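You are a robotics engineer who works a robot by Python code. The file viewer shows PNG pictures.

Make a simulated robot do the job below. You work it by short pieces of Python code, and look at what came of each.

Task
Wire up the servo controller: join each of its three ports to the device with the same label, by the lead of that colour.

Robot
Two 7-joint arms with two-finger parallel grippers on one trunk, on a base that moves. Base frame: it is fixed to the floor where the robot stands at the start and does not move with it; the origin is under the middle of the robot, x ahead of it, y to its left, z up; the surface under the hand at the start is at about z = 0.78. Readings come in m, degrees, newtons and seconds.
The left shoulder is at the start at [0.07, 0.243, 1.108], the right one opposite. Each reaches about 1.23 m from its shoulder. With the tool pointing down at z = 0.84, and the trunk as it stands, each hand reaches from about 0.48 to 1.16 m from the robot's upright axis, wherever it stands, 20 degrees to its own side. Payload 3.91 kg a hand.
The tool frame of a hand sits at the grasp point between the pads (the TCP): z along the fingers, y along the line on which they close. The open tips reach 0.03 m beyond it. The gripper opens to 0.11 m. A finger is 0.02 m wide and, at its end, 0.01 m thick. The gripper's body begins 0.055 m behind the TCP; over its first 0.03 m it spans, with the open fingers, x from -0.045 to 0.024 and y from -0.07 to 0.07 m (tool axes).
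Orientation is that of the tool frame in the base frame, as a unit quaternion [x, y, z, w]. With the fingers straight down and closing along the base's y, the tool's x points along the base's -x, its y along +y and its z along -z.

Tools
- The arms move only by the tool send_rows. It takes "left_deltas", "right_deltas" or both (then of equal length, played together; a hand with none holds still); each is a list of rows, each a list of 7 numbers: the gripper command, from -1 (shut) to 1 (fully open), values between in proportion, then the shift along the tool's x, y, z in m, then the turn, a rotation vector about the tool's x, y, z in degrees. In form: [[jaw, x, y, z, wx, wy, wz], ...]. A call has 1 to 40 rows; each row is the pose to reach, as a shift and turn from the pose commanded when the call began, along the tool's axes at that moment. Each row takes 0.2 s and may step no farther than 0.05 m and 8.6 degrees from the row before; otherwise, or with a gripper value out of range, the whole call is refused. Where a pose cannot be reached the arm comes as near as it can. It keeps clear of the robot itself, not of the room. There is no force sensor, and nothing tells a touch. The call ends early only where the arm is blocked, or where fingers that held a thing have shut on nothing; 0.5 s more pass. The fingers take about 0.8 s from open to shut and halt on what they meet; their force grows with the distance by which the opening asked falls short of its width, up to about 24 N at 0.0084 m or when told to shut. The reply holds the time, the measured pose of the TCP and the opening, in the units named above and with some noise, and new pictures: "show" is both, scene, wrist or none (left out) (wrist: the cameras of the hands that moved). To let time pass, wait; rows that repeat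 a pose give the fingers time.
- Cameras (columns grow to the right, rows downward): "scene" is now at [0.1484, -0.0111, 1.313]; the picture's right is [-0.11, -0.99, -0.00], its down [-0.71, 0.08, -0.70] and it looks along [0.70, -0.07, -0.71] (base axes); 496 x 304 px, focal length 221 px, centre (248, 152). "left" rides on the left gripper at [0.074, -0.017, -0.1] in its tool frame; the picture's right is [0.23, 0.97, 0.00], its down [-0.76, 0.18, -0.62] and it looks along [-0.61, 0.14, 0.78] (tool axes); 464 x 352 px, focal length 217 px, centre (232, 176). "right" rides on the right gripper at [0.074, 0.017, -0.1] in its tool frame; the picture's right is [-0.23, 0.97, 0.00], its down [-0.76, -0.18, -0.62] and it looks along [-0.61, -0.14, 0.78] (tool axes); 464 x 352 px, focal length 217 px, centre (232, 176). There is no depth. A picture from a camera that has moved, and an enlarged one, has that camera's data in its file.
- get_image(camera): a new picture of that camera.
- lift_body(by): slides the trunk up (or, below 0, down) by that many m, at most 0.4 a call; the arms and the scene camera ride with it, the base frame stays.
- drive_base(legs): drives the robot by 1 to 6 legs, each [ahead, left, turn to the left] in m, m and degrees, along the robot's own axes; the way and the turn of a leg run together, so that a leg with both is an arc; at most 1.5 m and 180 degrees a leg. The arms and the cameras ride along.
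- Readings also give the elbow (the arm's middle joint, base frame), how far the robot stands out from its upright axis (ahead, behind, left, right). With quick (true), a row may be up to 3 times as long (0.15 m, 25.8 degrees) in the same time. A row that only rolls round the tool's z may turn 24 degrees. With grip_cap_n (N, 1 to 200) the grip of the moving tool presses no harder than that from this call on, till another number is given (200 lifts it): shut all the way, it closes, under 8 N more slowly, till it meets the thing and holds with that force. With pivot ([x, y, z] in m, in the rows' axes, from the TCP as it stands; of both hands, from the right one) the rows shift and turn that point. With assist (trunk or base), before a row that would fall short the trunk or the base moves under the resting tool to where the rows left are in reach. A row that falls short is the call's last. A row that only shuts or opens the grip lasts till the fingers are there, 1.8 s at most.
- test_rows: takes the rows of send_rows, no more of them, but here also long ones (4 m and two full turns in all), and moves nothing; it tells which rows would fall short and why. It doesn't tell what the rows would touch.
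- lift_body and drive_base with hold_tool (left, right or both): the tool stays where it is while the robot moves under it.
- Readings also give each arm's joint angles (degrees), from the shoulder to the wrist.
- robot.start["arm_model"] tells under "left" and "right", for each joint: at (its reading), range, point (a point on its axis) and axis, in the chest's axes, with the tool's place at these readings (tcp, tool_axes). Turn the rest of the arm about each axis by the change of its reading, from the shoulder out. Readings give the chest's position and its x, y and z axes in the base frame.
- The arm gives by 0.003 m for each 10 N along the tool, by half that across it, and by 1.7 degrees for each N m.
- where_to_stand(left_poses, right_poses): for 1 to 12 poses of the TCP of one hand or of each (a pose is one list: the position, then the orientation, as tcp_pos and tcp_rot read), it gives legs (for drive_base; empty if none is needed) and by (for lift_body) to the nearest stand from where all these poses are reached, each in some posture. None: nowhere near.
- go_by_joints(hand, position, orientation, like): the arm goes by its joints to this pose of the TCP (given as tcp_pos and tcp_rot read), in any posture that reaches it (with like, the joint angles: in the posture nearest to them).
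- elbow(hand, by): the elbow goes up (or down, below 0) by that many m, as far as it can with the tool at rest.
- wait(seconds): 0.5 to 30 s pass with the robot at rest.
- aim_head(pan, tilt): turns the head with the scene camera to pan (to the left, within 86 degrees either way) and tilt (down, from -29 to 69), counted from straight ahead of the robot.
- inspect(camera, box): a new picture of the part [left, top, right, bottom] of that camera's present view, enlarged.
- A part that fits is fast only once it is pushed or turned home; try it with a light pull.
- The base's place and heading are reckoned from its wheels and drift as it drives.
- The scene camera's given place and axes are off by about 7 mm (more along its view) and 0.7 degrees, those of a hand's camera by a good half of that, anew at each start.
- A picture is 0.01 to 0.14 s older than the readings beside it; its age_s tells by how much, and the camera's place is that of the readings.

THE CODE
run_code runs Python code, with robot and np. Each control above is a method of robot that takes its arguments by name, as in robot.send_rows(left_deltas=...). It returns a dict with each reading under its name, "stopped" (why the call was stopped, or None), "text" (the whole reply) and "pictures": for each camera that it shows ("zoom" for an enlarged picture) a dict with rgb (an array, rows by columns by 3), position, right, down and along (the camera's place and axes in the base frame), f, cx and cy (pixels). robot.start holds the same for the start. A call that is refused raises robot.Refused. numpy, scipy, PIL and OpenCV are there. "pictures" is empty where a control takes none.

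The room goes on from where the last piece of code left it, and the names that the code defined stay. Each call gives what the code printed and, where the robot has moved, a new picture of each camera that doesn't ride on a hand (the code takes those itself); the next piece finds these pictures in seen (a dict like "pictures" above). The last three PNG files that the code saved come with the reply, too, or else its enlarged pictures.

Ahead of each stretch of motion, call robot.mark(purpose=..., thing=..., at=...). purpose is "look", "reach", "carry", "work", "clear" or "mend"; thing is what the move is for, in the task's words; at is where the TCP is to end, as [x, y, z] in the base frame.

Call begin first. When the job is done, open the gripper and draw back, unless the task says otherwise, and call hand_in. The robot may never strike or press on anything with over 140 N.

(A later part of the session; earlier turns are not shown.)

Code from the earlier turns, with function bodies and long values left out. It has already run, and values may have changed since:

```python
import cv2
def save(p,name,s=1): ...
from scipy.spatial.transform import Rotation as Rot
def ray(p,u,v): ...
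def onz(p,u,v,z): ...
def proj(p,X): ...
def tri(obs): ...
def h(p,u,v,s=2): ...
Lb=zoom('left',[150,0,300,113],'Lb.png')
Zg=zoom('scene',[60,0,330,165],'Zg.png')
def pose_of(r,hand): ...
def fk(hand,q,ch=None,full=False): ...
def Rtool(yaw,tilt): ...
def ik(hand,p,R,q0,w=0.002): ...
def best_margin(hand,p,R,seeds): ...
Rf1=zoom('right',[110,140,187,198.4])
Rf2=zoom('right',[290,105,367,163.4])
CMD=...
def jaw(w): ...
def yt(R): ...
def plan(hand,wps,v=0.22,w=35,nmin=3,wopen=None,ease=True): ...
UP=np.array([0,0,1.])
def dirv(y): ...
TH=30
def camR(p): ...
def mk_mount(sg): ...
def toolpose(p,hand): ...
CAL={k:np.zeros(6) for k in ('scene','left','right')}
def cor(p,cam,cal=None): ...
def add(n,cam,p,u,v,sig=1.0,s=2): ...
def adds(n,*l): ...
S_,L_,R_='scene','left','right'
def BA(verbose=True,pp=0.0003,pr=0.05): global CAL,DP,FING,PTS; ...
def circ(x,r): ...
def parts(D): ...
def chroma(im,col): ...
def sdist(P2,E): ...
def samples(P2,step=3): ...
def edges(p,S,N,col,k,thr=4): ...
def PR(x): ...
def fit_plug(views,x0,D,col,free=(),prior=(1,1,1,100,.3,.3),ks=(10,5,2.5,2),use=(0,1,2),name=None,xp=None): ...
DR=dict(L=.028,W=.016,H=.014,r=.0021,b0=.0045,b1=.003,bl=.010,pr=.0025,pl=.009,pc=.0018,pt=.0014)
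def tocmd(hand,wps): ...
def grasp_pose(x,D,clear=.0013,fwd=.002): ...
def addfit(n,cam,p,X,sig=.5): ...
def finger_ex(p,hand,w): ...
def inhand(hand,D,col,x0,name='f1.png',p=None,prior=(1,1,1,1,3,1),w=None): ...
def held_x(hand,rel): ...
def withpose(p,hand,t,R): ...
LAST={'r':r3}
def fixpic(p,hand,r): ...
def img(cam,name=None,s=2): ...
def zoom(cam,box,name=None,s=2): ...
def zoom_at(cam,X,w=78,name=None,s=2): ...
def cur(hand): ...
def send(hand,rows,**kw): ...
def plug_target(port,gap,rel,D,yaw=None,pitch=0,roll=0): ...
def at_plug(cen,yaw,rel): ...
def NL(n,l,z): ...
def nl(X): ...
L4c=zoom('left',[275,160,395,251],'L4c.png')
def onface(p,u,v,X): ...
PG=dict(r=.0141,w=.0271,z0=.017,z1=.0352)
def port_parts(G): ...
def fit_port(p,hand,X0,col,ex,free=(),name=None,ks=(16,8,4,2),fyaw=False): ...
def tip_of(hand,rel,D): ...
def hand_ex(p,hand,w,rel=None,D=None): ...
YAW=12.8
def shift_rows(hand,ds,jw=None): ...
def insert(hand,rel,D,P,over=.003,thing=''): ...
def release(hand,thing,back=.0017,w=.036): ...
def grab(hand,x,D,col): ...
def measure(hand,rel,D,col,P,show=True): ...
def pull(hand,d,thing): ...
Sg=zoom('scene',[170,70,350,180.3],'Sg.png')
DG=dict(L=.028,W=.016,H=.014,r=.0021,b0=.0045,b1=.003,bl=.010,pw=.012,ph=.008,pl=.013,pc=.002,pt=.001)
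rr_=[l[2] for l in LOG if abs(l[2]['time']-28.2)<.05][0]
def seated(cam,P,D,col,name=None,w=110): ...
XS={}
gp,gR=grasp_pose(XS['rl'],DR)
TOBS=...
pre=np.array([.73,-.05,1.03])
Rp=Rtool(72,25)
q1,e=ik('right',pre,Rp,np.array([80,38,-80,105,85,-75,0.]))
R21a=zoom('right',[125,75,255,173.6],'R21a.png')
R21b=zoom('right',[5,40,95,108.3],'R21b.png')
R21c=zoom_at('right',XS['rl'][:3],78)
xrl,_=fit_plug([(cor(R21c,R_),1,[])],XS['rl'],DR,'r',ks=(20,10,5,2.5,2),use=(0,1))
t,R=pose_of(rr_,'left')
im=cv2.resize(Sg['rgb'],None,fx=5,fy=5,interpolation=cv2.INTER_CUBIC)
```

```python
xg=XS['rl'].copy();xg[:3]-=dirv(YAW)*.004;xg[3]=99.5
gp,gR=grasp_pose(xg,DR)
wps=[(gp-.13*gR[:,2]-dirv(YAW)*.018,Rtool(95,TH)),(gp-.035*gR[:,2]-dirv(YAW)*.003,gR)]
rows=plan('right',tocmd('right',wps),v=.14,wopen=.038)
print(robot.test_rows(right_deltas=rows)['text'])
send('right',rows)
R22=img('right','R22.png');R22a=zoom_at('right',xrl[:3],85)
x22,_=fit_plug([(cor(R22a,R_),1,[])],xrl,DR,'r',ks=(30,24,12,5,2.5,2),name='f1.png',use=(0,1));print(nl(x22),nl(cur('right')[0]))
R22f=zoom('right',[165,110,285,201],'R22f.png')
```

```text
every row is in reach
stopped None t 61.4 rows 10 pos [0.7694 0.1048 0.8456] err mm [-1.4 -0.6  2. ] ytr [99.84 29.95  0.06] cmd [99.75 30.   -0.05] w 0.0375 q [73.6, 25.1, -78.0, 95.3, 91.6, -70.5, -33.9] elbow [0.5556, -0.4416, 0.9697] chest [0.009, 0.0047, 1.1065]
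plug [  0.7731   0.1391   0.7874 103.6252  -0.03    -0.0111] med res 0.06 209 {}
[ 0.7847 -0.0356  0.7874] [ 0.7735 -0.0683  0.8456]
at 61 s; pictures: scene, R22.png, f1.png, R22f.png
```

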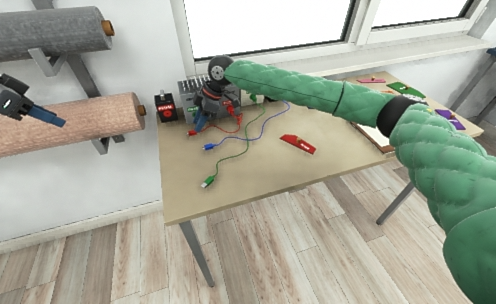

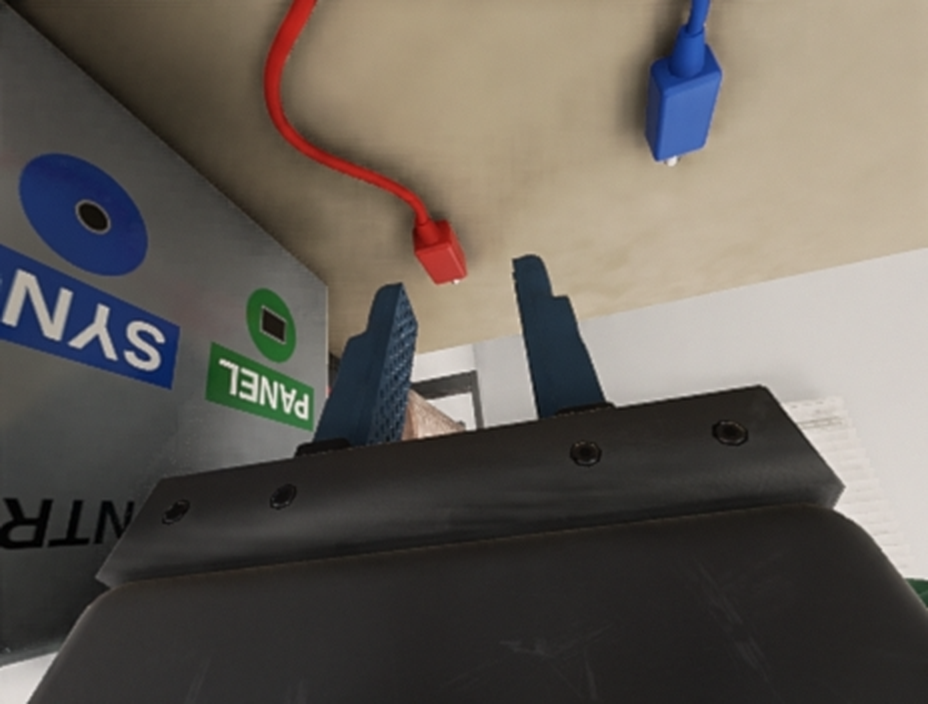

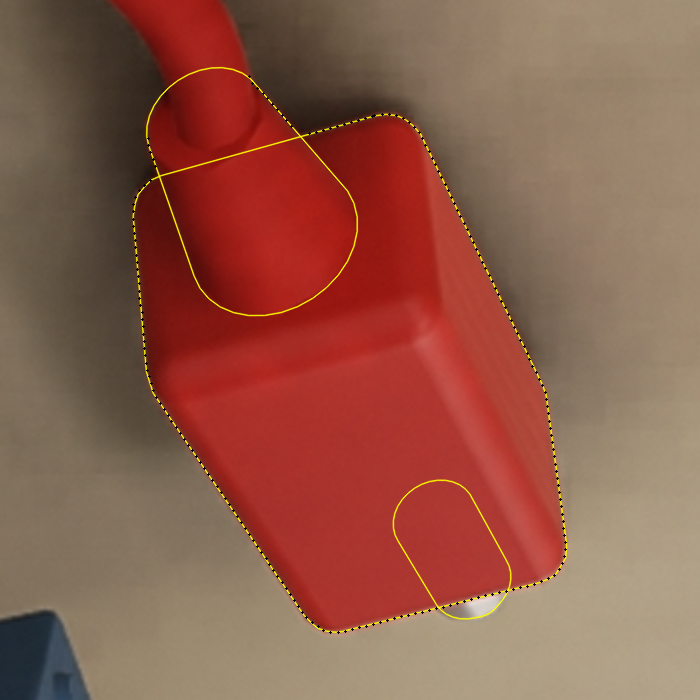

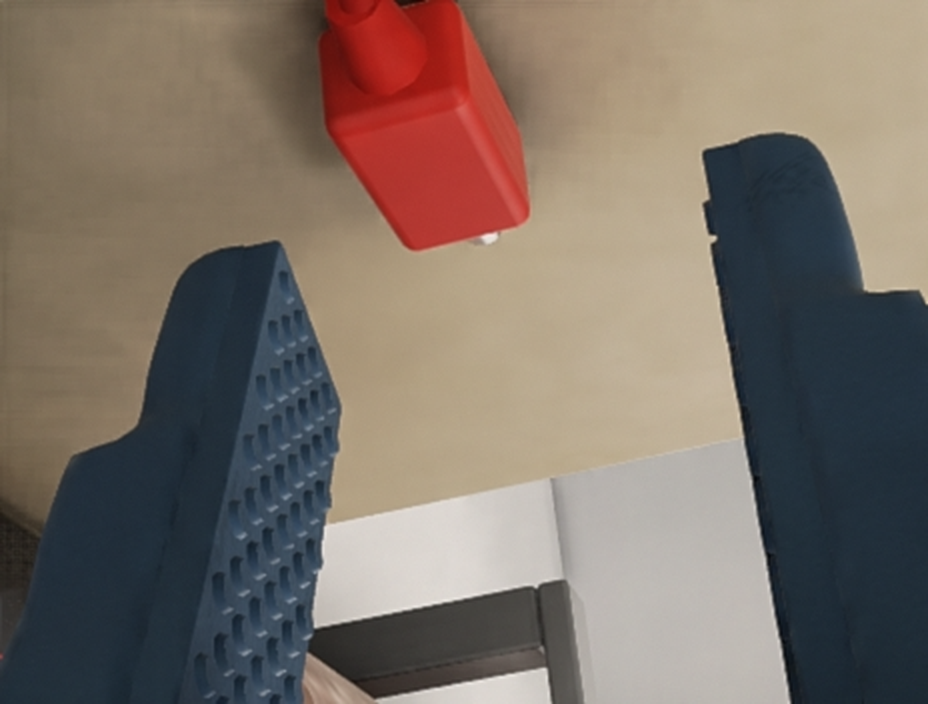

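```python
TOBS+=[(R_,R22f,R22f,R_,1,-.01875,280/2,239/2,1.5),(R_,R22f,R22f,R_,-1,-.01875,342/2,405/2,1.5),(R_,R22f,R22f,R_,1,.01875,701/2,150/2,1.5)]
R22b=zoom('right',[0,70,170,199]);R22c=zoom_at('right',PTS['cPAN']+[0,0,.012],110)
Ps=fit_port(R22b,R_,PTS['cSYN'],'b',[],ks=(24,16,8,4,2));Pp=fit_port(R22c,R_,PTS['cPAN'],'g',[],ks=(24,16,8,4,2))
addfit('cSYN',R_,R22b,Ps,1);addfit('cPAN',R_,R22c,Pp,1)
for n,(sl,z) in dict(BL=(1,'z0'),TL=(1,'z1'),BR=(-1,'z0'),TR=(-1,'z1')).items():
    addfit('cPAN_'+n,R_,R22c,Pp+NL(0,sl*PG['w'],PG[z]),1)
    if sl>0: addfit('cSYN_'+n,R_,R22b,Ps+NL(0,sl*PG['w'],PG[z]),1)
addfit('rl_c',R_,R21c,xrl[:3]);addfit('rl_c',R_,R22a,x22[:3])
BA(pp=.001,pr=.1,verbose=False)
for k in DP: print(np.array(k),(DP[k][:3]*1000).round(2),np.degrees(DP[k][3:]).round(2))
x22,_=fit_plug([(cor(R22a,R_),1,[])],x22,DR,'r',use=(0,1));print(nl(x22))
Pp=fit_port(R22c,R_,Pp,'g',[],fyaw=True)
R22d=zoom_at('right',XS['bl'][:3],100);xbl,_=fit_plug([(cor(R22d,R_),1,[])],XS['bl'],DR,'b',ks=(30,24,12,5,2.5,2),use=(0,1))
```

```text
port nl [ 844.79 -128.95  820.51] [12.84 -0.09 -0.14] [] res 0.23 [267, 299]
port nl [844.41 -64.02 820.43] [12.79  0.01 -0.17] [] res 0.23 [208, 345]
scene [-3.5566  2.449   4.476 ] [-0.2257 -0.6191 -0.1848]
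left [-3.1055 -1.5028  0.8114] [-0.3896 -0.0127 -0.1882]
right [ 1.1814 -0.8908 -8.1988] [-0.0754 -0.2159  0.142 ]
finger [0.0098 0.0008 0.0304] [[-0.1, -0.4], [0.4, -0.2], [-0.3, -0.0], [-0.4, 0.2], [-0.7, 0.9], [0.8, -0.2], [-0.3, -0.4], [-0.2, 0.0], [0.1, -0.1], [-0.2, 0.1], [-0.1, 0.7], [-0.0, -0.5], [-0.0, -0.6], [-0.0, -1.3], [0.3, 0.2], [0.4, 1.9], [-0.2, 0.1]] cost 22.518421859484803
[ 0.1484 -0.0111  1.313 ] [0.23 0.07 0.23] [-0.02  0.02  0.01]
[ 0.5231 -0.3609  1.2947] [ 0.06 -0.59 -0.26] [ 0.06 -0.02  0.02]
[ 0.681  -0.146   1.0872] [ 0.   -0.09 -1.14] [-0.    0.01  0.01]
[ 0.6947 -0.0575  0.8941] [ 0.5   0.74 -0.21] [-0.03  0.    0.  ]
[ 0.7721 -0.0105  0.8953] [-0.51 -0.85  0.65] [-0.02 -0.03  0.04]
[ 0.801  -0.1143  0.9454] [1.09 0.06 0.77] [-0.06  0.04 -0.02]
[0.8111 0.1941 1.2323] [-0.02 -0.45 -0.3 ] [ 0.03  0.   -0.01]
[ 0.8112 -0.1487  0.8606] [ 0.15  0.11 -0.17] [-0.    0.01  0.  ]
[ 0.8114 -0.1476  0.866 ] [-0.    0.38 -0.59] [-0.01  0.01  0.  ]
plug [  0.7731   0.139    0.7875 103.6232  -0.05    -0.0315] med res 0.06 209 {}
[ 0.7847 -0.0357  0.7875]
port nl [844.38 -64.11 820.51] [12.78  0.02 -0.13] [] res 0.21 [208, 345]
plug [  0.6954   0.0779   0.7876 106.5874  -0.0175  -0.0088] med res 0.07 303 {}
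at 61 s; pictures: 222_zoom.png, 224_zoom.png, 226_zoom.png
```

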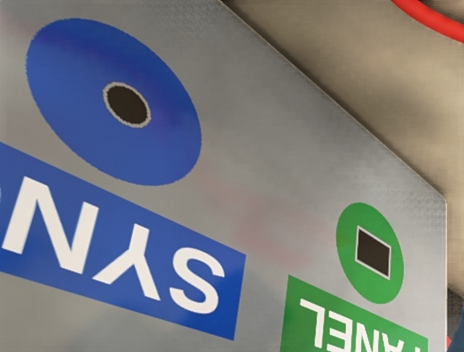

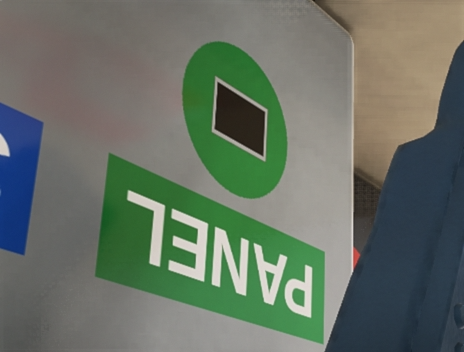

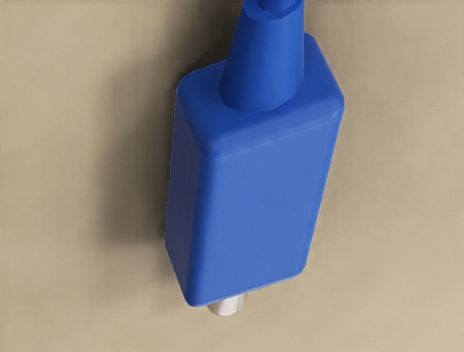

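```python
xg=x22.copy();xg[:3]-=dirv(YAW)*.003;xg[3]=100.5
def grab(hand,x,D,col,wopen=.034):
    gp,gR=grasp_pose(x,D,clear=.0013)
    rows=plan(hand,tocmd(hand,[(gp,gR)]),v=.06,wopen=wopen);rows+=[[-1]+rows[-1][1:]]
    send(hand,rows);t,R=cur(hand);print('off',(t-gp)*1000)
    q=R.T@(x[:3]-t);q[1]=0
    return inhand(hand,D,col,held_x(hand,(q,R.T@PR(x))))
x23,rel,_=grab('right',xg,DR,'r')
So=zoom('scene',[170,82,280,149.4],'So.png')
```

```text
stopped None t 63.5 rows 6 pos [0.7733 0.1275 0.8106] err mm [-0.7  1.3 -0.2] ytr [100.22  30.03  -0.14] cmd [100.41  30.05  -0.1 ] w 0.015 q [72.4, 22.8, -79.6, 92.6, 90.4, -68.5, -35.4] elbow [0.5628, -0.4145, 0.9573] chest [0.009, 0.0049, 1.1063]
off [ 0.7295  1.9178 -2.1843]
plug [ 0.7711  0.1387  0.7861 99.822   0.0261  0.4551] med res 0.22 162 {}
 in tool [ 2.3825  0.2088 26.8726] rel ypr [-0.39  0.06  0.59] tip [-17.9561   0.0473  38.644 ]
at 64 s; pictures: scene, f1.png, So.png
```

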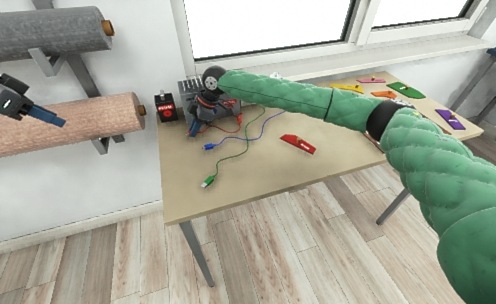

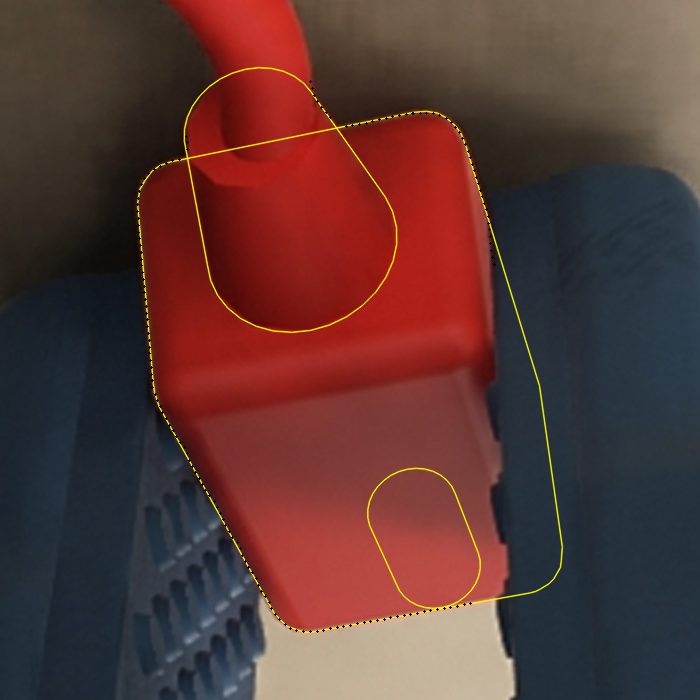

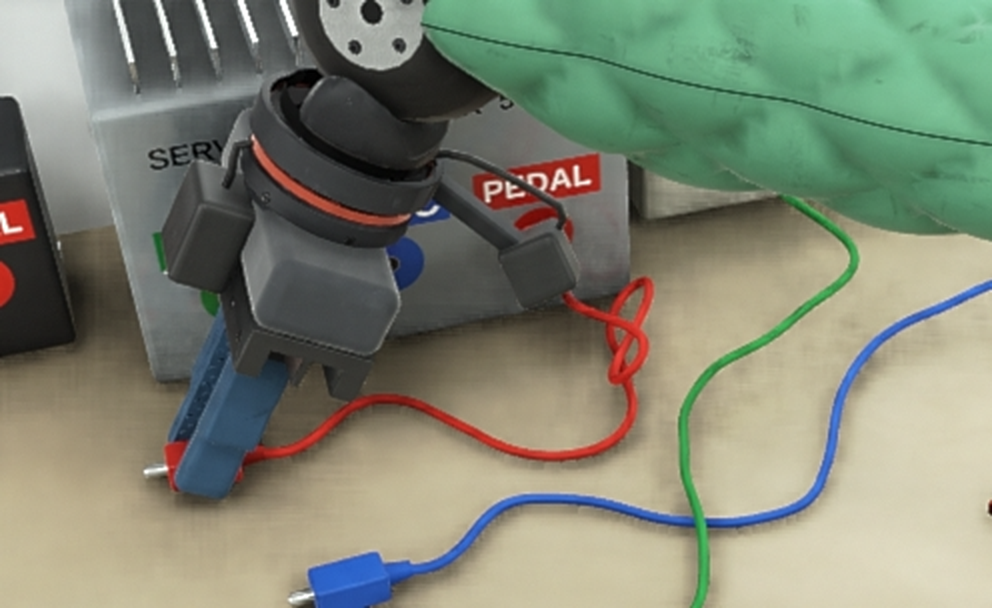

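```python
X,e=tri([h(cor(Lb,L_),887,467),h(cor(Zg,S_),307,405)]);print('core end',nl(X),e)
print('ctrl left edge',nl(PTS['cPAN'])+onface(cor(L4c,L_),850/2,400/2,PTS['cPAN'])/1000)
P=PTS['dPED']+[0,0,.0005]
wps=[at_plug(x23[:3]+NL(-.008,-.003,.03),97,rel),at_plug(NL(.772,.008,.835),55,rel),at_plug(NL(.795,.034,.826),18,rel),plug_target(P,.035,rel,DR),plug_target(P,.012,rel,DR)]
rows=plan('right',tocmd('right',wps),v=.12)
def clearance(hand,rows):
    t,R=cur(hand);B=np.array([[x,y,z] for x in np.linspace(-.023,.024,4) for y in np.linspace(-.054,.054,9) for z in(-.055,-.08,-.105)]+[[-.045,y,-.063] for y in(-.025,0,.025)]+[[-.02,0,.04]])
    out=[]
    for r in rows:
        Q=B@(R@Rot.from_rotvec(np.radians(r[4:])).as_matrix()).T+t+R@np.array(r[1:4]);Q=np.array([nl(q) for q in Q])
        d=np.maximum(np.maximum(np.array([.845,-.235,.7])-Q,Q-np.array([.95,-.024,.93])),0);out.append(np.linalg.norm(d,axis=1).min())
    return (np.array(out)*1000).round()
print(clearance('right',rows),robot.test_rows(right_deltas=rows)['text'])
```

```text
core end [0.935  0.1162 0.8211] [np.float64(0.0006981168517308108), np.float64(0.0006981168517306563)]
ctrl left edge [ 0.8446 -0.0284  0.8261]
[11. 17. 22. 27. 33. 38. 44. 49. 53. 57. 61. 62. 61. 59. 40. 22. 16.] every row is in reach
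at 64 s; pictures: scene
```

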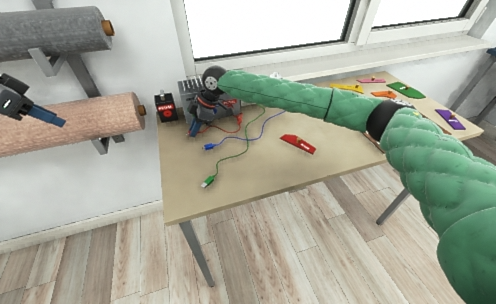

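```python
robot.mark(purpose='carry',thing="red lead's other plug to the PEDAL device",at=[float(v) for v in plug_target(P,0,rel,DR)[0]])
send('right',rows);rel0=rel
R24=img('right','R24.png')
rel,P24,_=measure('right',rel,DR,'r',P)
```

```text
stopped None t 67.5 rows 17 pos [0.8101 0.2189 0.8446] err mm [ 0.5 -0.1 -0.2] ytr [13.25 30.04 -0.7 ] cmd [13.38 30.02 -0.58] w 0.0149 q [75.7, 9.1, -82.5, 91.6, 47.7, -83.9, 67.6] elbow [0.5931, -0.2939, 0.976] chest [0.0093, 0.0051, 1.1067]
plug [ 0.8208  0.2213  0.8203 13.2158  0.3084 -0.1411] med res 0.29 144 {}
 in tool [ 2.6385  0.1894 26.5765] rel ypr [-0.03  0.34  0.56] tip [-17.6425   0.1762  38.448 ]
port nl [885.18  35.5  819.81] [12.8   0.   -0.03] [] res 0.04 [36, 120]
TIP-PORT mm (n,l,z) [-12.2   -1.37   0.33]
at 68 s; pictures: scene, R24.png, f2.png, f1.png
```

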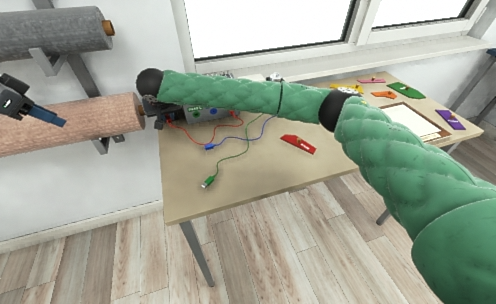

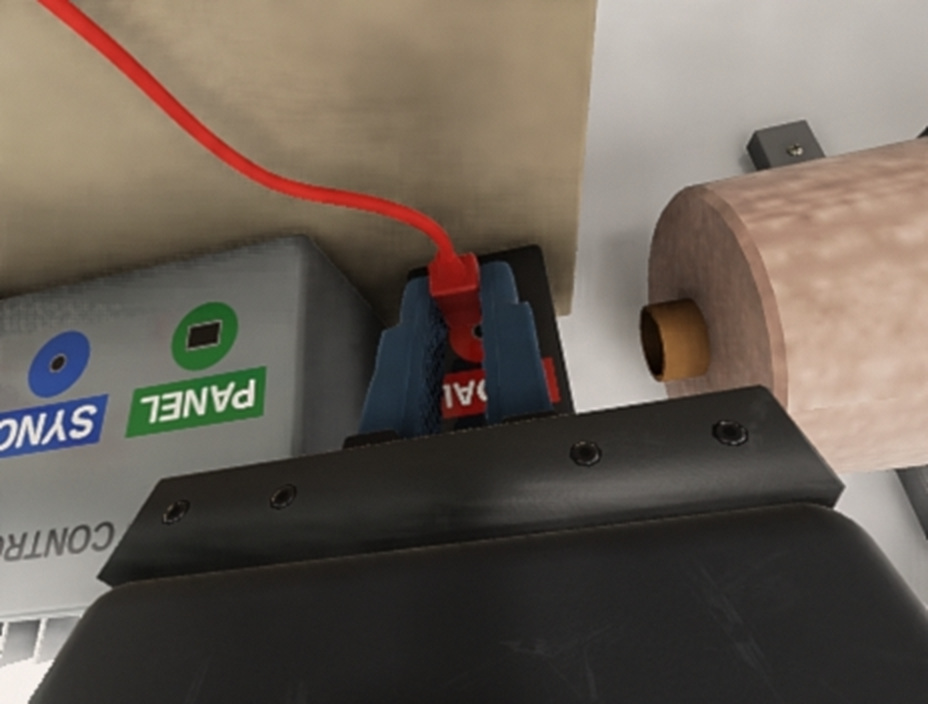

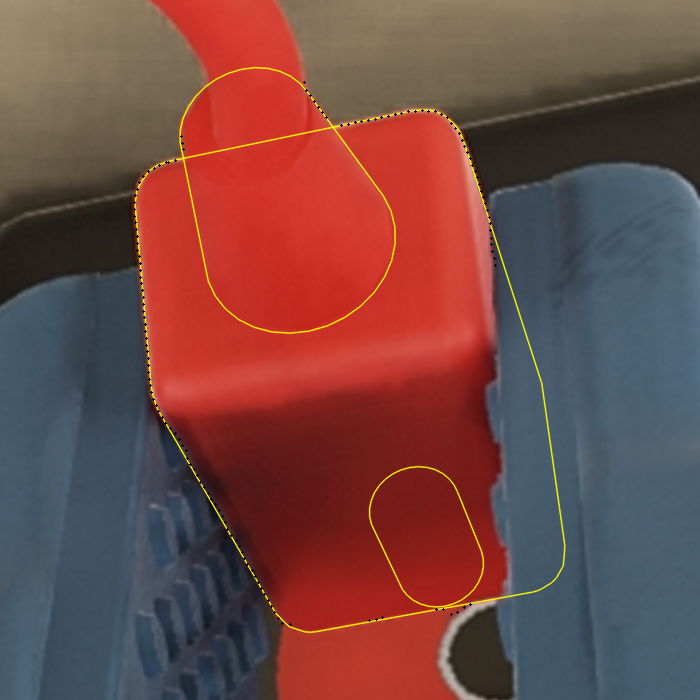

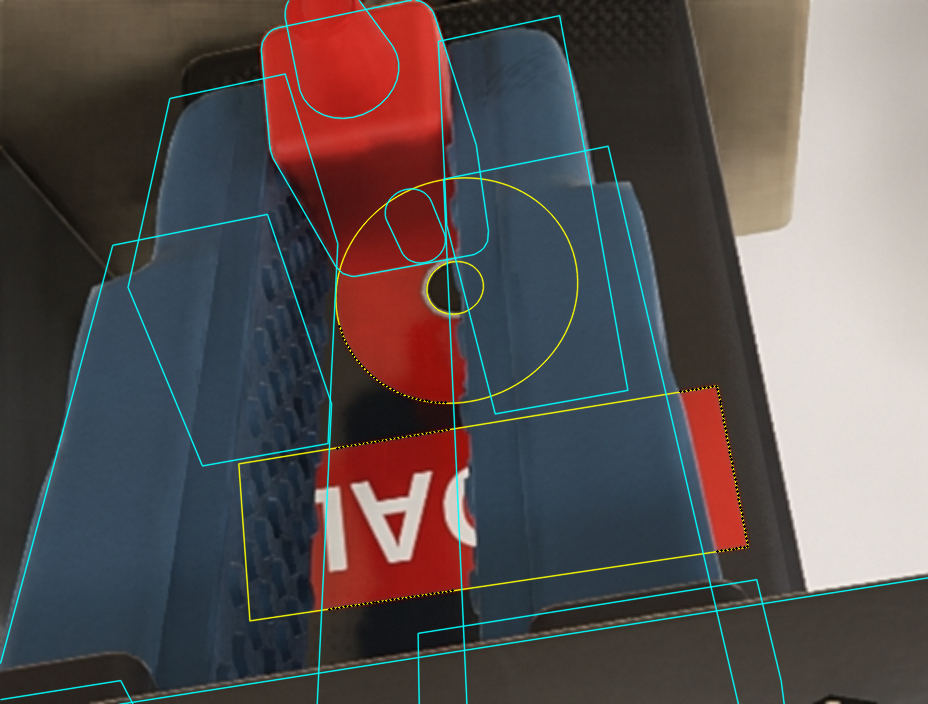

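```python
Sp=zoom('scene',[160,100,270,167.4],'Sp.png');Lp=zoom('left',[90,95,250,216.4],'Lp.png')
```

```text
at 68 s; pictures: Sp.png, Lp.png
```

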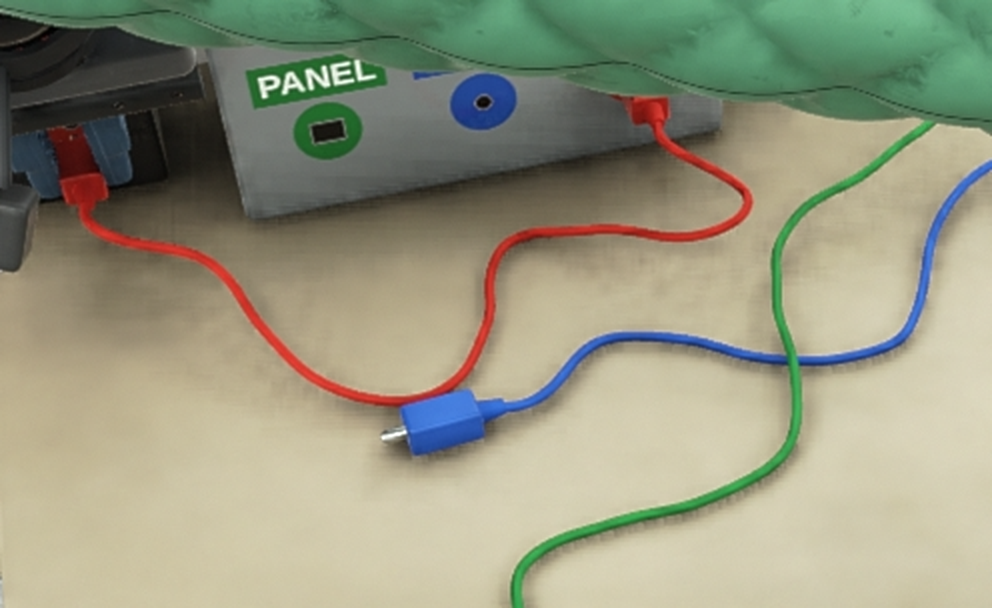

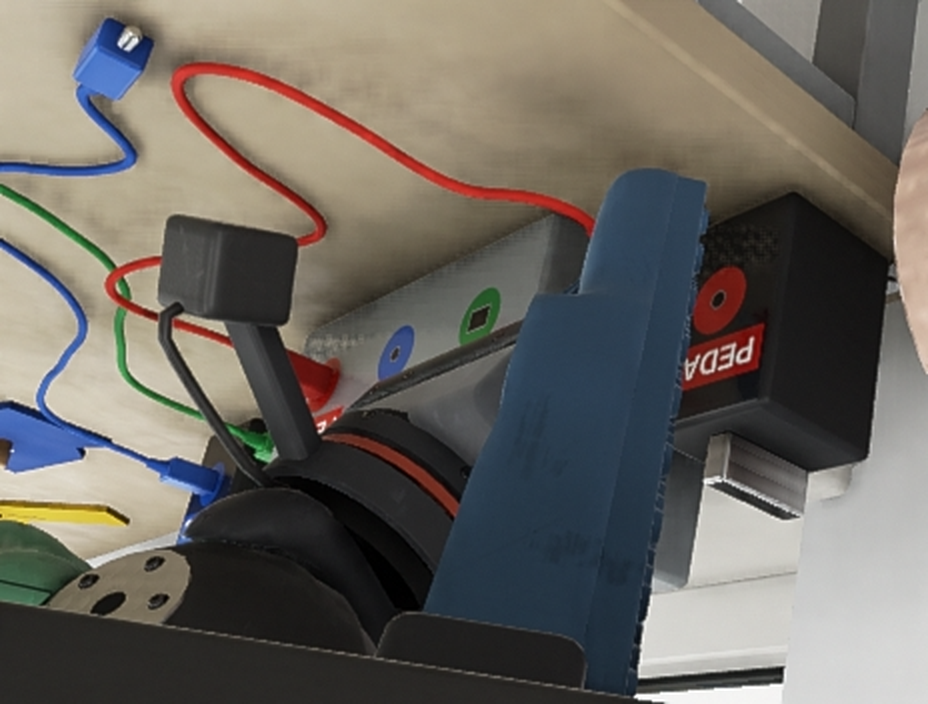

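```python
def align_insert(hand,rel,D,col,P,thing,tol=.0013,fixrel=None):
    send(hand,plan(hand,tocmd(hand,[plug_target(P,.004,fixrel or rel,D)]),v=.03,nmin=2))
    for i in range(2):
        rel,P,_=measure(hand,rel,D,col,P,False);rel=fixrel or rel
        e=nl(tip_of(hand,rel,D)-P);print('e',e*1000)
        if np.hypot(e[1],e[2])<tol:
            e0=nl(cur(hand)[0]-CMD[hand]['p'])[0]
            insert(hand,rel,D,P,thing=thing)
            measure(hand,rel,D,col,P);give=e0-nl(cur(hand)[0]-CMD[hand]['p'])[0];print('arm gave mm',give*1000)
            return rel,P,give
        if i==0: send(hand,shift_rows(hand,[(0,-e[1]*.85,-e[2]*.9)]))
    return rel,P,None
rel,PdPED,give=align_insert('right',rel,DR,'r',P24,'push the red plug home in the PEDAL device',fixrel=rel0)
```

```text
stopped None t 68.4 rows 3 pos [0.8185 0.2231 0.8449] err mm [1.7 0.9 0.4] ytr [13.25 30.04 -0.7 ] cmd [13.33 30.05 -0.46] w 0.0149 q [75.8, 8.5, -82.4, 90.1, 47.8, -83.5, 66.8] elbow [0.5946, -0.285, 0.9799] chest [0.0095, 0.0052, 1.1067]
plug [ 0.8291  0.2255  0.8207 13.3937  0.0485 -0.1022] med res 0.31 159 {}
 in tool [ 2.7215  0.2549 26.4157] rel ypr [0.14 0.08 0.6 ] tip [-17.6135   0.3134  38.1942]
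port nl [885.15  36.01 819.93] [12.8   0.   -0.02] [] res 0.04 [28, 117]
TIP-PORT mm (n,l,z) [-3.2   0.5   0.72]
e [-2.6764  0.233   0.5068]
stopped None t 70.1 rows 7 pos [0.829  0.2264 0.8444] err mm [-2.7  1.1  0.4] ytr [13.48 29.45 -0.69] cmd [13.33 30.05 -0.46] w 0.0149 q [75.8, 7.8, -82.0, 88.0, 48.3, -83.0, 65.4] elbow [0.5934, -0.2814, 0.981] chest [0.0089, 0.0053, 1.1068]
plug [ 0.8394  0.2288  0.8201 13.5992  0.4405 -0.1453] med res 0.24 162 {}
 in tool [ 2.6681  0.2236 26.4434] rel ypr [ 0.12 -0.11  0.55] tip [-17.7069   0.2748  38.1526]
port nl [884.61  37.13 819.39] [12.81  0.   -0.02] [] res 0.07 [26, 121]
TIP-PORT mm (n,l,z) [8.12 0.36 0.49]
arm gave mm 4.206223728920039
at 70 s; pictures: scene, f2.png, f1.png
```

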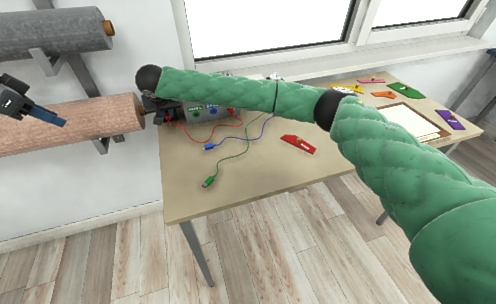

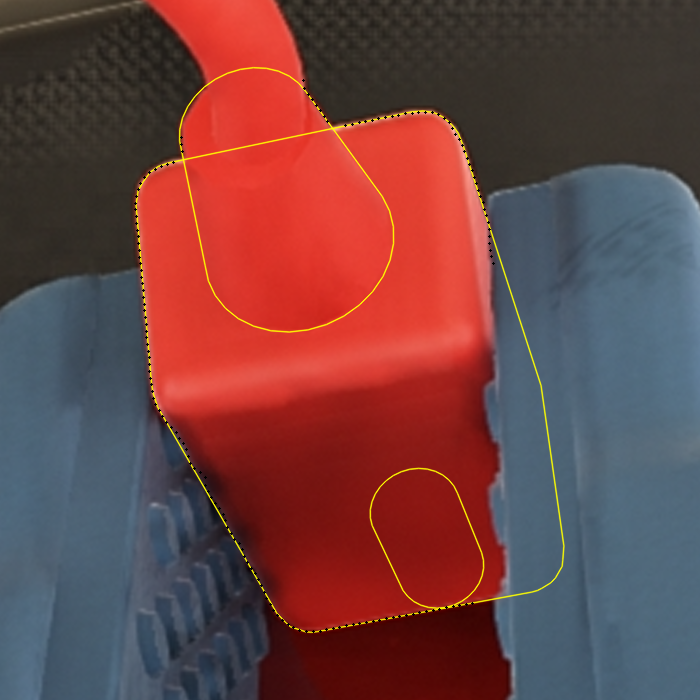

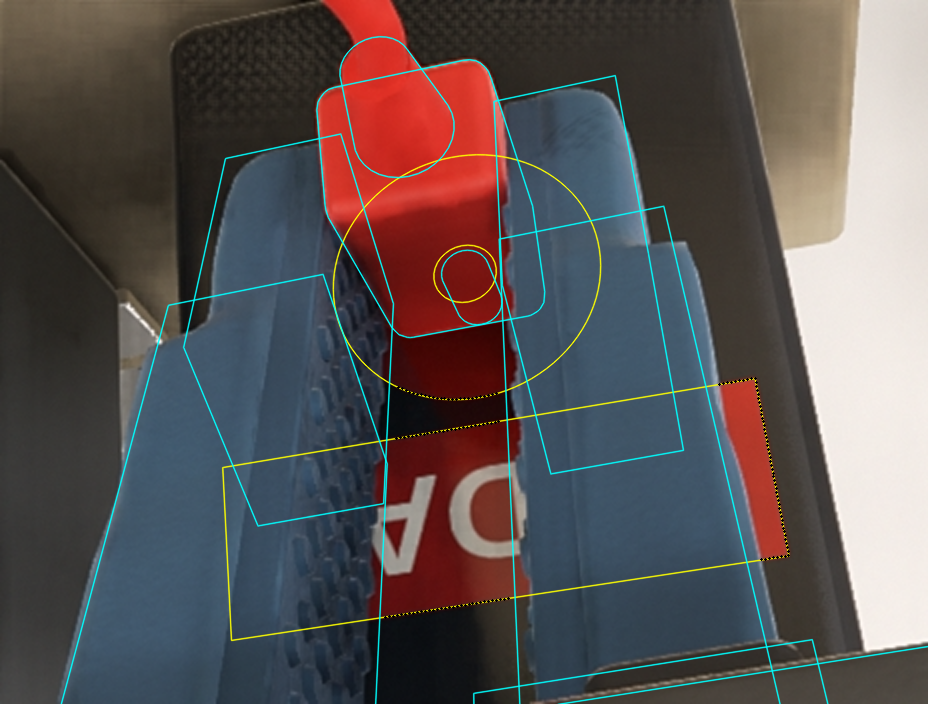

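```python
Lq=zoom_at('left',PdPED-dirv(YAW)*.005,60)
pull('right',.0057,'light pull on the red plug')
rel_,P_,_=measure('right',rel,DR,'r',PdPED,False)
Lq2=zoom_at('left',PdPED-dirv(YAW)*.005,60);save(np.concatenate([Lq['rgb'],Lq2['rgb']],1),'Lq.png',1.5)
Sp=zoom('scene',[170,112,252,162],'Sp.png')
```

```text
stopped None t 70.8 rows 3 pos [0.8297 0.2248 0.8431] err mm [ 3.6  0.8 -0.9] ytr [13.42 30.42 -0.56] cmd [13.33 30.05 -0.46] w 0.0149 q [75.7, 8.1, -82.1, 88.7, 47.3, -82.7, 65.9] elbow [0.5957, -0.2792, 0.9784] chest [0.0101, 0.0059, 1.1064]
moved mm [ 0.33 -1.72 -1.3 ]
plug [ 0.8405  0.2274  0.819  13.4916 -0.4813 -0.0138] med res 0.21 162 {}
 in tool [ 2.6739  0.2243 26.427 ] rel ypr [ 0.07 -0.07  0.54] tip [-17.6915   0.2512  38.1531]
port nl [885.37  35.48 818.58] [12.8   0.   -0.01] [] res 0.05 [27, 121]
TIP-PORT mm (n,l,z) [8.09 0.31 0.57]
at 71 s; pictures: scene, f1.png, Lq.png, Sp.png
```

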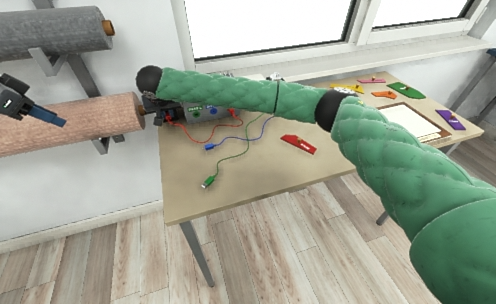

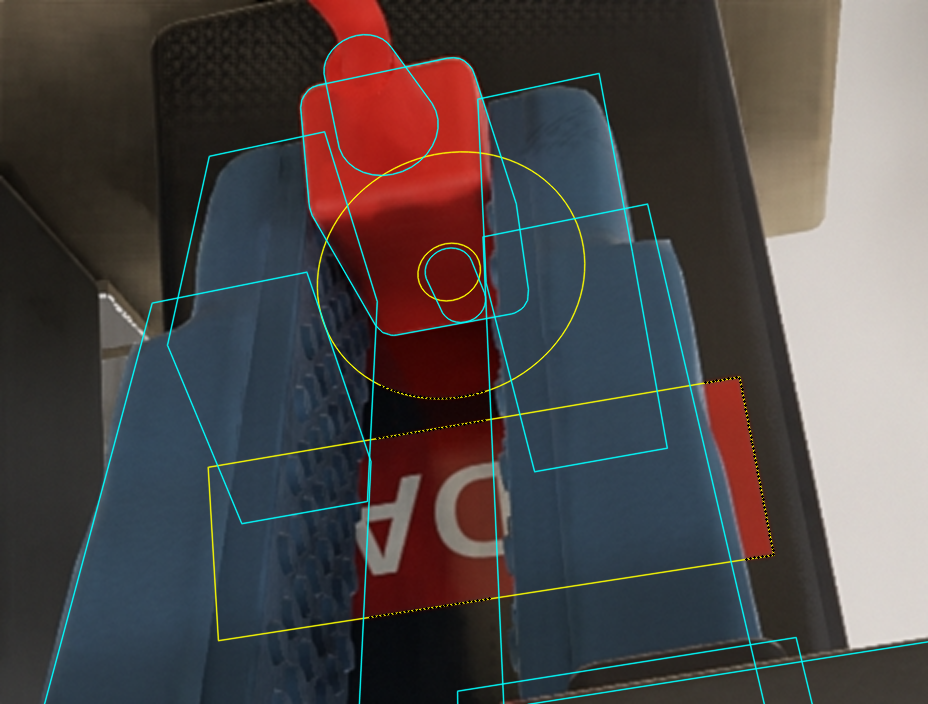

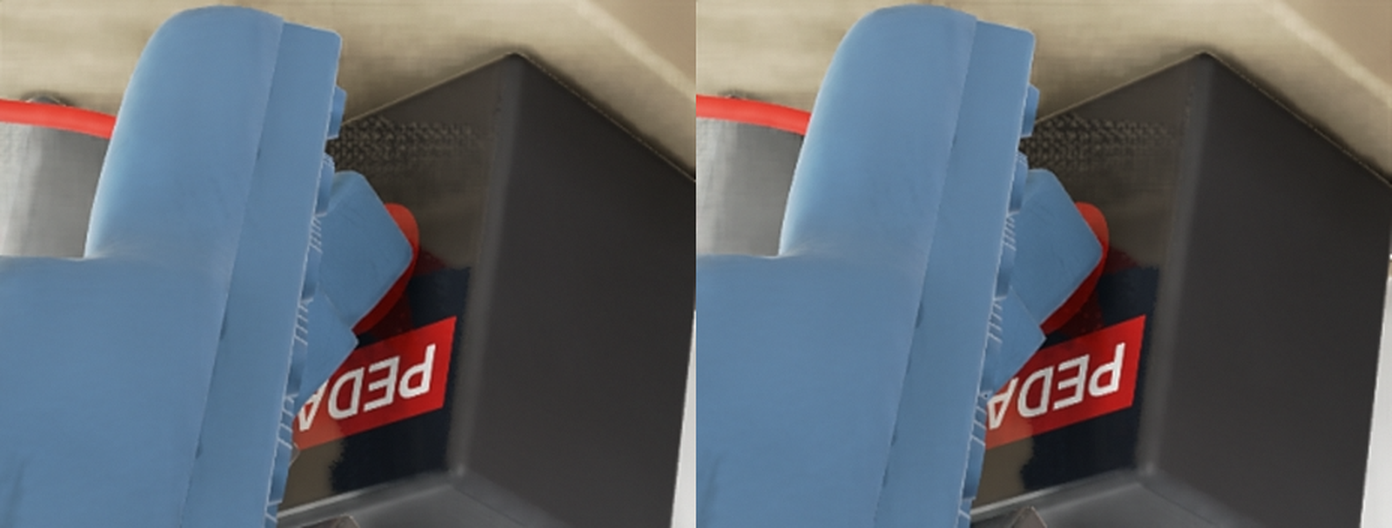

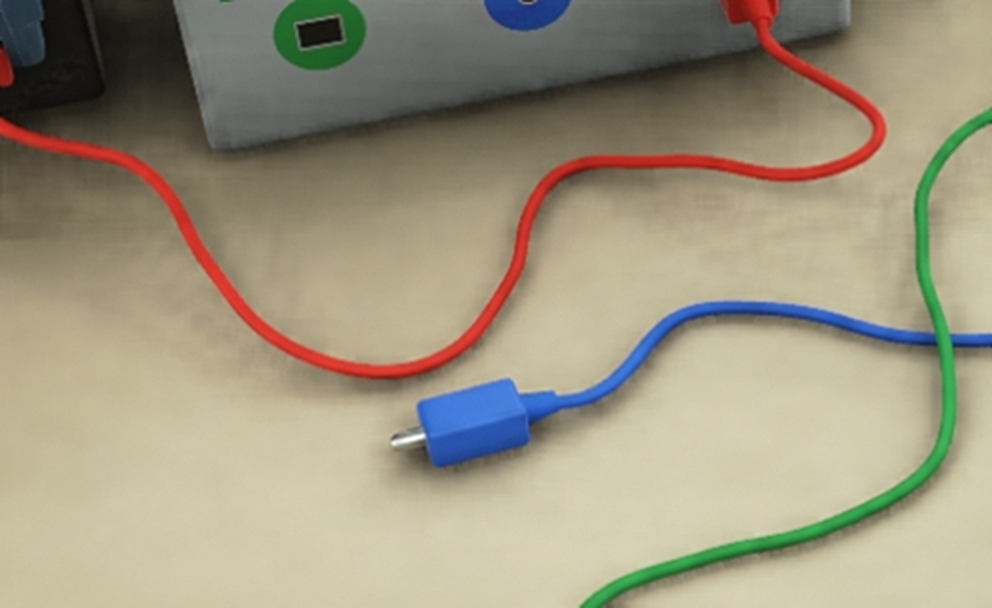

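```python
xs,_=fit_plug([(cor(Sp,S_),1,[])],XS['bl'],DR,'b',prior=(1,1,.0002,100,.3,.3),ks=(20,10,5,2.5),use=(0,1))
for u,v in [(320,362),(360,371),(400,371),(440,359),(470,336),(495,305)]:
    print(PR(xs).T@(onz(cor(Sp,S_),u/2,v/2,xs[2]-.005)-xs[:3])*1000)
Lr=zoom_at('left',xs[:3]+dirv(YAW)*.015,78,'Lr.png')
```

```text
plug [  0.6971   0.0789   0.7855 106.2718  -0.0448   0.0072] med res 0.17 76 {}
[ 33.9819 -46.1787  -5.0208]
[ 24.1396 -38.1495  -5.0141]
[ 13.4581 -33.873   -5.0063]
[  1.5089 -34.547   -4.9968]
[ -9.0731 -40.9134  -4.9878]
[-19.4092 -51.3686  -4.9784]
at 71 s; pictures: Lr.png
```

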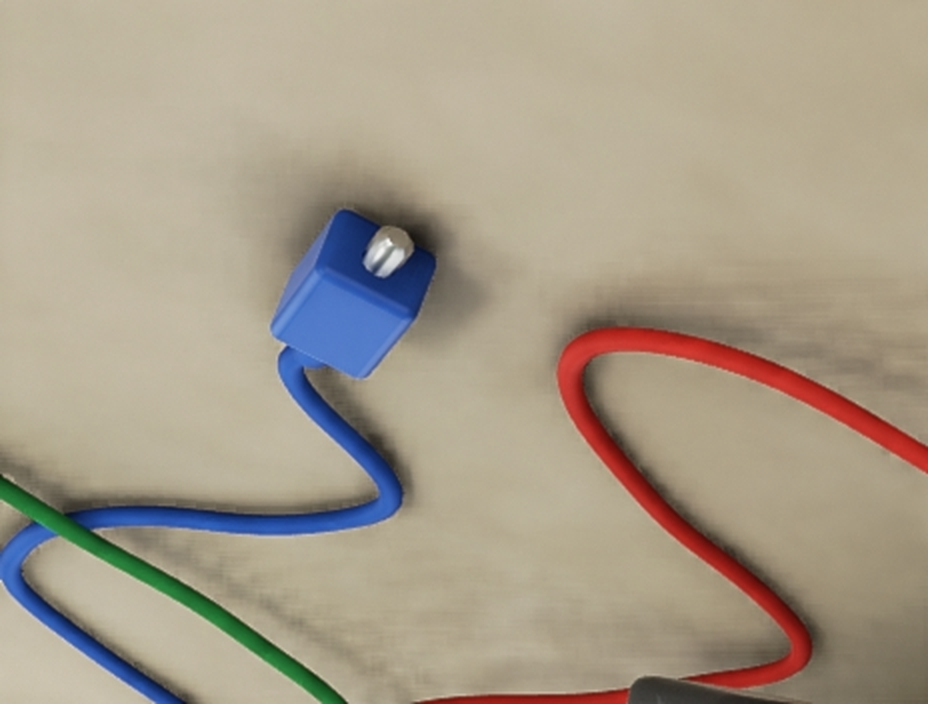

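```python
release('right',"red plug in the PEDAL device",w=.032)
t,R=cur('right');gp,gR=grasp_pose(xbl,DR)
wps=[(t-.05*R[:,2],R),(NL(.745,-.01,.905),Rtool(45,TH)),(gp-.075*gR[:,2]+dirv(YAW)*.004,Rtool(100,TH)),(gp-.024*gR[:,2],gR)]
rows=plan('right',tocmd('right',wps),v=.2);cl=clearance('right',rows);print(cl);assert cl.min()>3
robot.mark(purpose='reach',thing='blue lead, left plug',at=[float(v) for v in gp])
send('right',rows)
R25=img('right','R25.png');R25a=zoom_at('right',xbl[:3],85)
x25,_=fit_plug([(cor(R25a,R_),1,[])],xbl,DR,'b',ks=(30,24,12,5,2.5,2),name='f1.png',use=(0,1))
Sq=zoom('scene',[140,88,222,138],'Sq.png')
```

```text
stopped None t 71.6 rows 2 pos [0.8272 0.2239 0.844 ] err mm [-0.6 -0.5  0. ] ytr [13.42 30.06 -0.51] cmd [13.33 30.05 -0.46] w 0.0321 q [75.6, 8.2, -82.0, 88.8, 47.7, -82.8, 65.8] elbow [0.5953, -0.2834, 0.9764] chest [0.0099, 0.0048, 1.1062]
[ 6. 19. 38. 53. 58. 65. 73. 78. 82. 85. 85. 85. 86. 86. 87. 88. 90. 89. 89.]
stopped None t 75.8 rows 19 pos [0.7037 0.0532 0.8333] err mm [ 0.6 -1.2 -0.4] ytr [106.35  30.07   0.07] cmd [106.49  30.05   0.01] w 0.0321 q [71.5, 32.0, -78.0, 105.3, 93.0, -71.2, -37.6] elbow [0.5252, -0.4985, 0.9654] chest [0.0085, 0.0033, 1.1072]
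plug [  0.6959   0.078    0.7858 106.4735  -0.0199  -0.017 ] med res 0.16 218 {}
at 76 s; pictures: scene, R25.png, f1.png, Sq.png
```

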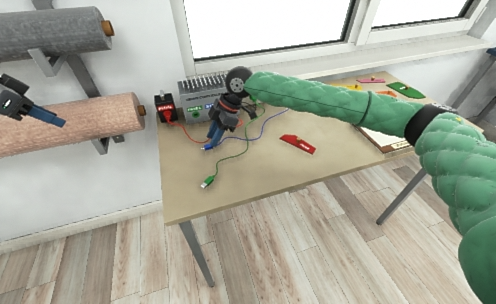

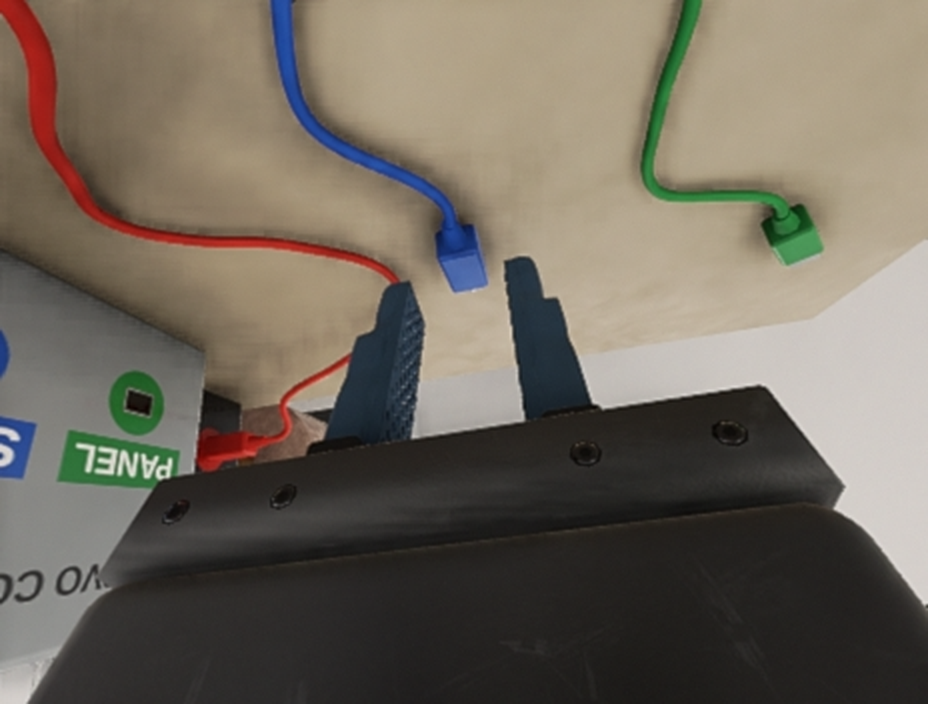

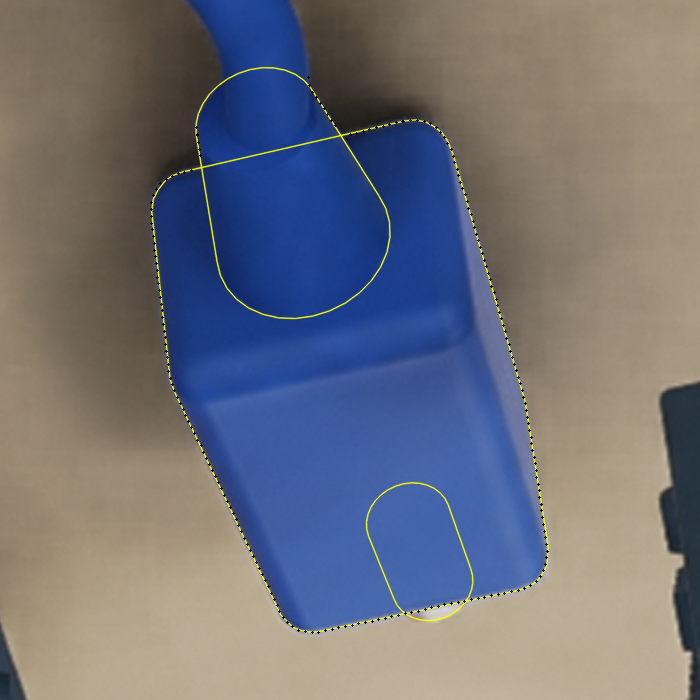

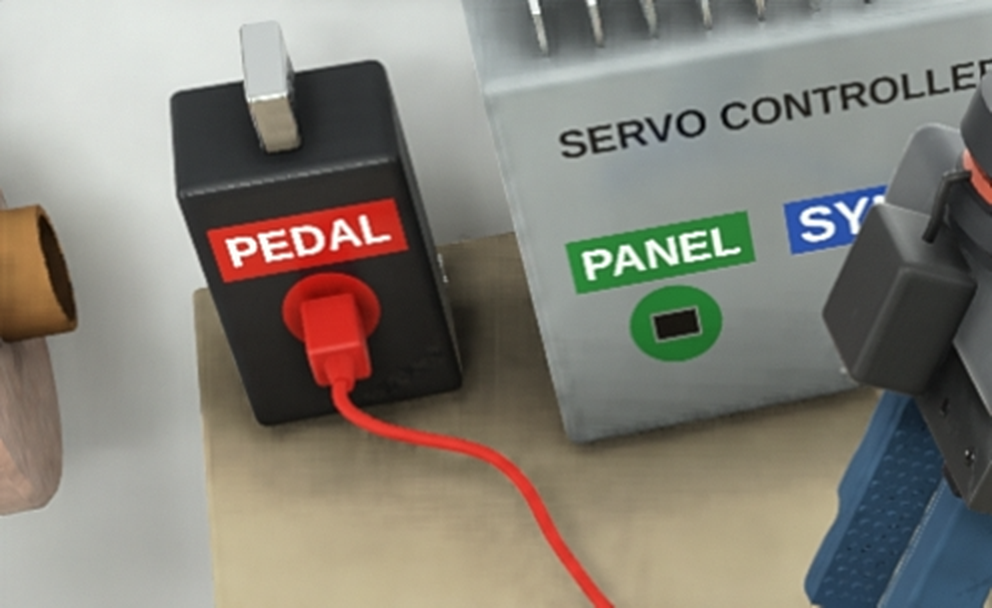

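```python
R25g=zoom_at('right',XS['gl'][:3],100);xgl,_=fit_plug([(cor(R25g,R_),1,[])],XS['gl'],DG,'g',ks=(30,24,12,5,2.5,2),use=(0,1))
xg=x25.copy();xg[:3]+=UP*.0006-dirv(xg[3])*.0005
x26,rel,_=grab('right',xg,DR,'b',wopen=.028)
R26=img('right','R26.png')
```

```text
plug [  0.5515   0.0733   0.7852 140.1921   0.3131  -0.027 ] med res 0.04 164 {}
stopped None t 77.5 rows 5 pos [0.6997 0.0651 0.8121] err mm [ 0.5 -1.2  0.1] ytr [106.67  29.9    0.01] cmd [106.62  29.98  -0.06] w 0.0148 q [70.3, 30.9, -78.9, 104.8, 91.3, -70.3, -37.5] elbow [0.5306, -0.4877, 0.9494] chest [0.0084, 0.0035, 1.1072]
off [-0.0431  0.0341  0.4559]
plug [  0.6958   0.0776   0.7861 106.5305   0.0735  -0.1711] med res 0.19 159 {}
 in tool [ 1.5957  0.1081 29.0406] rel ypr [-0.14 -0.03 -0.18] tip [-18.761    0.0524  40.7816]
at 78 s; pictures: scene, f1.png, R26.png
```

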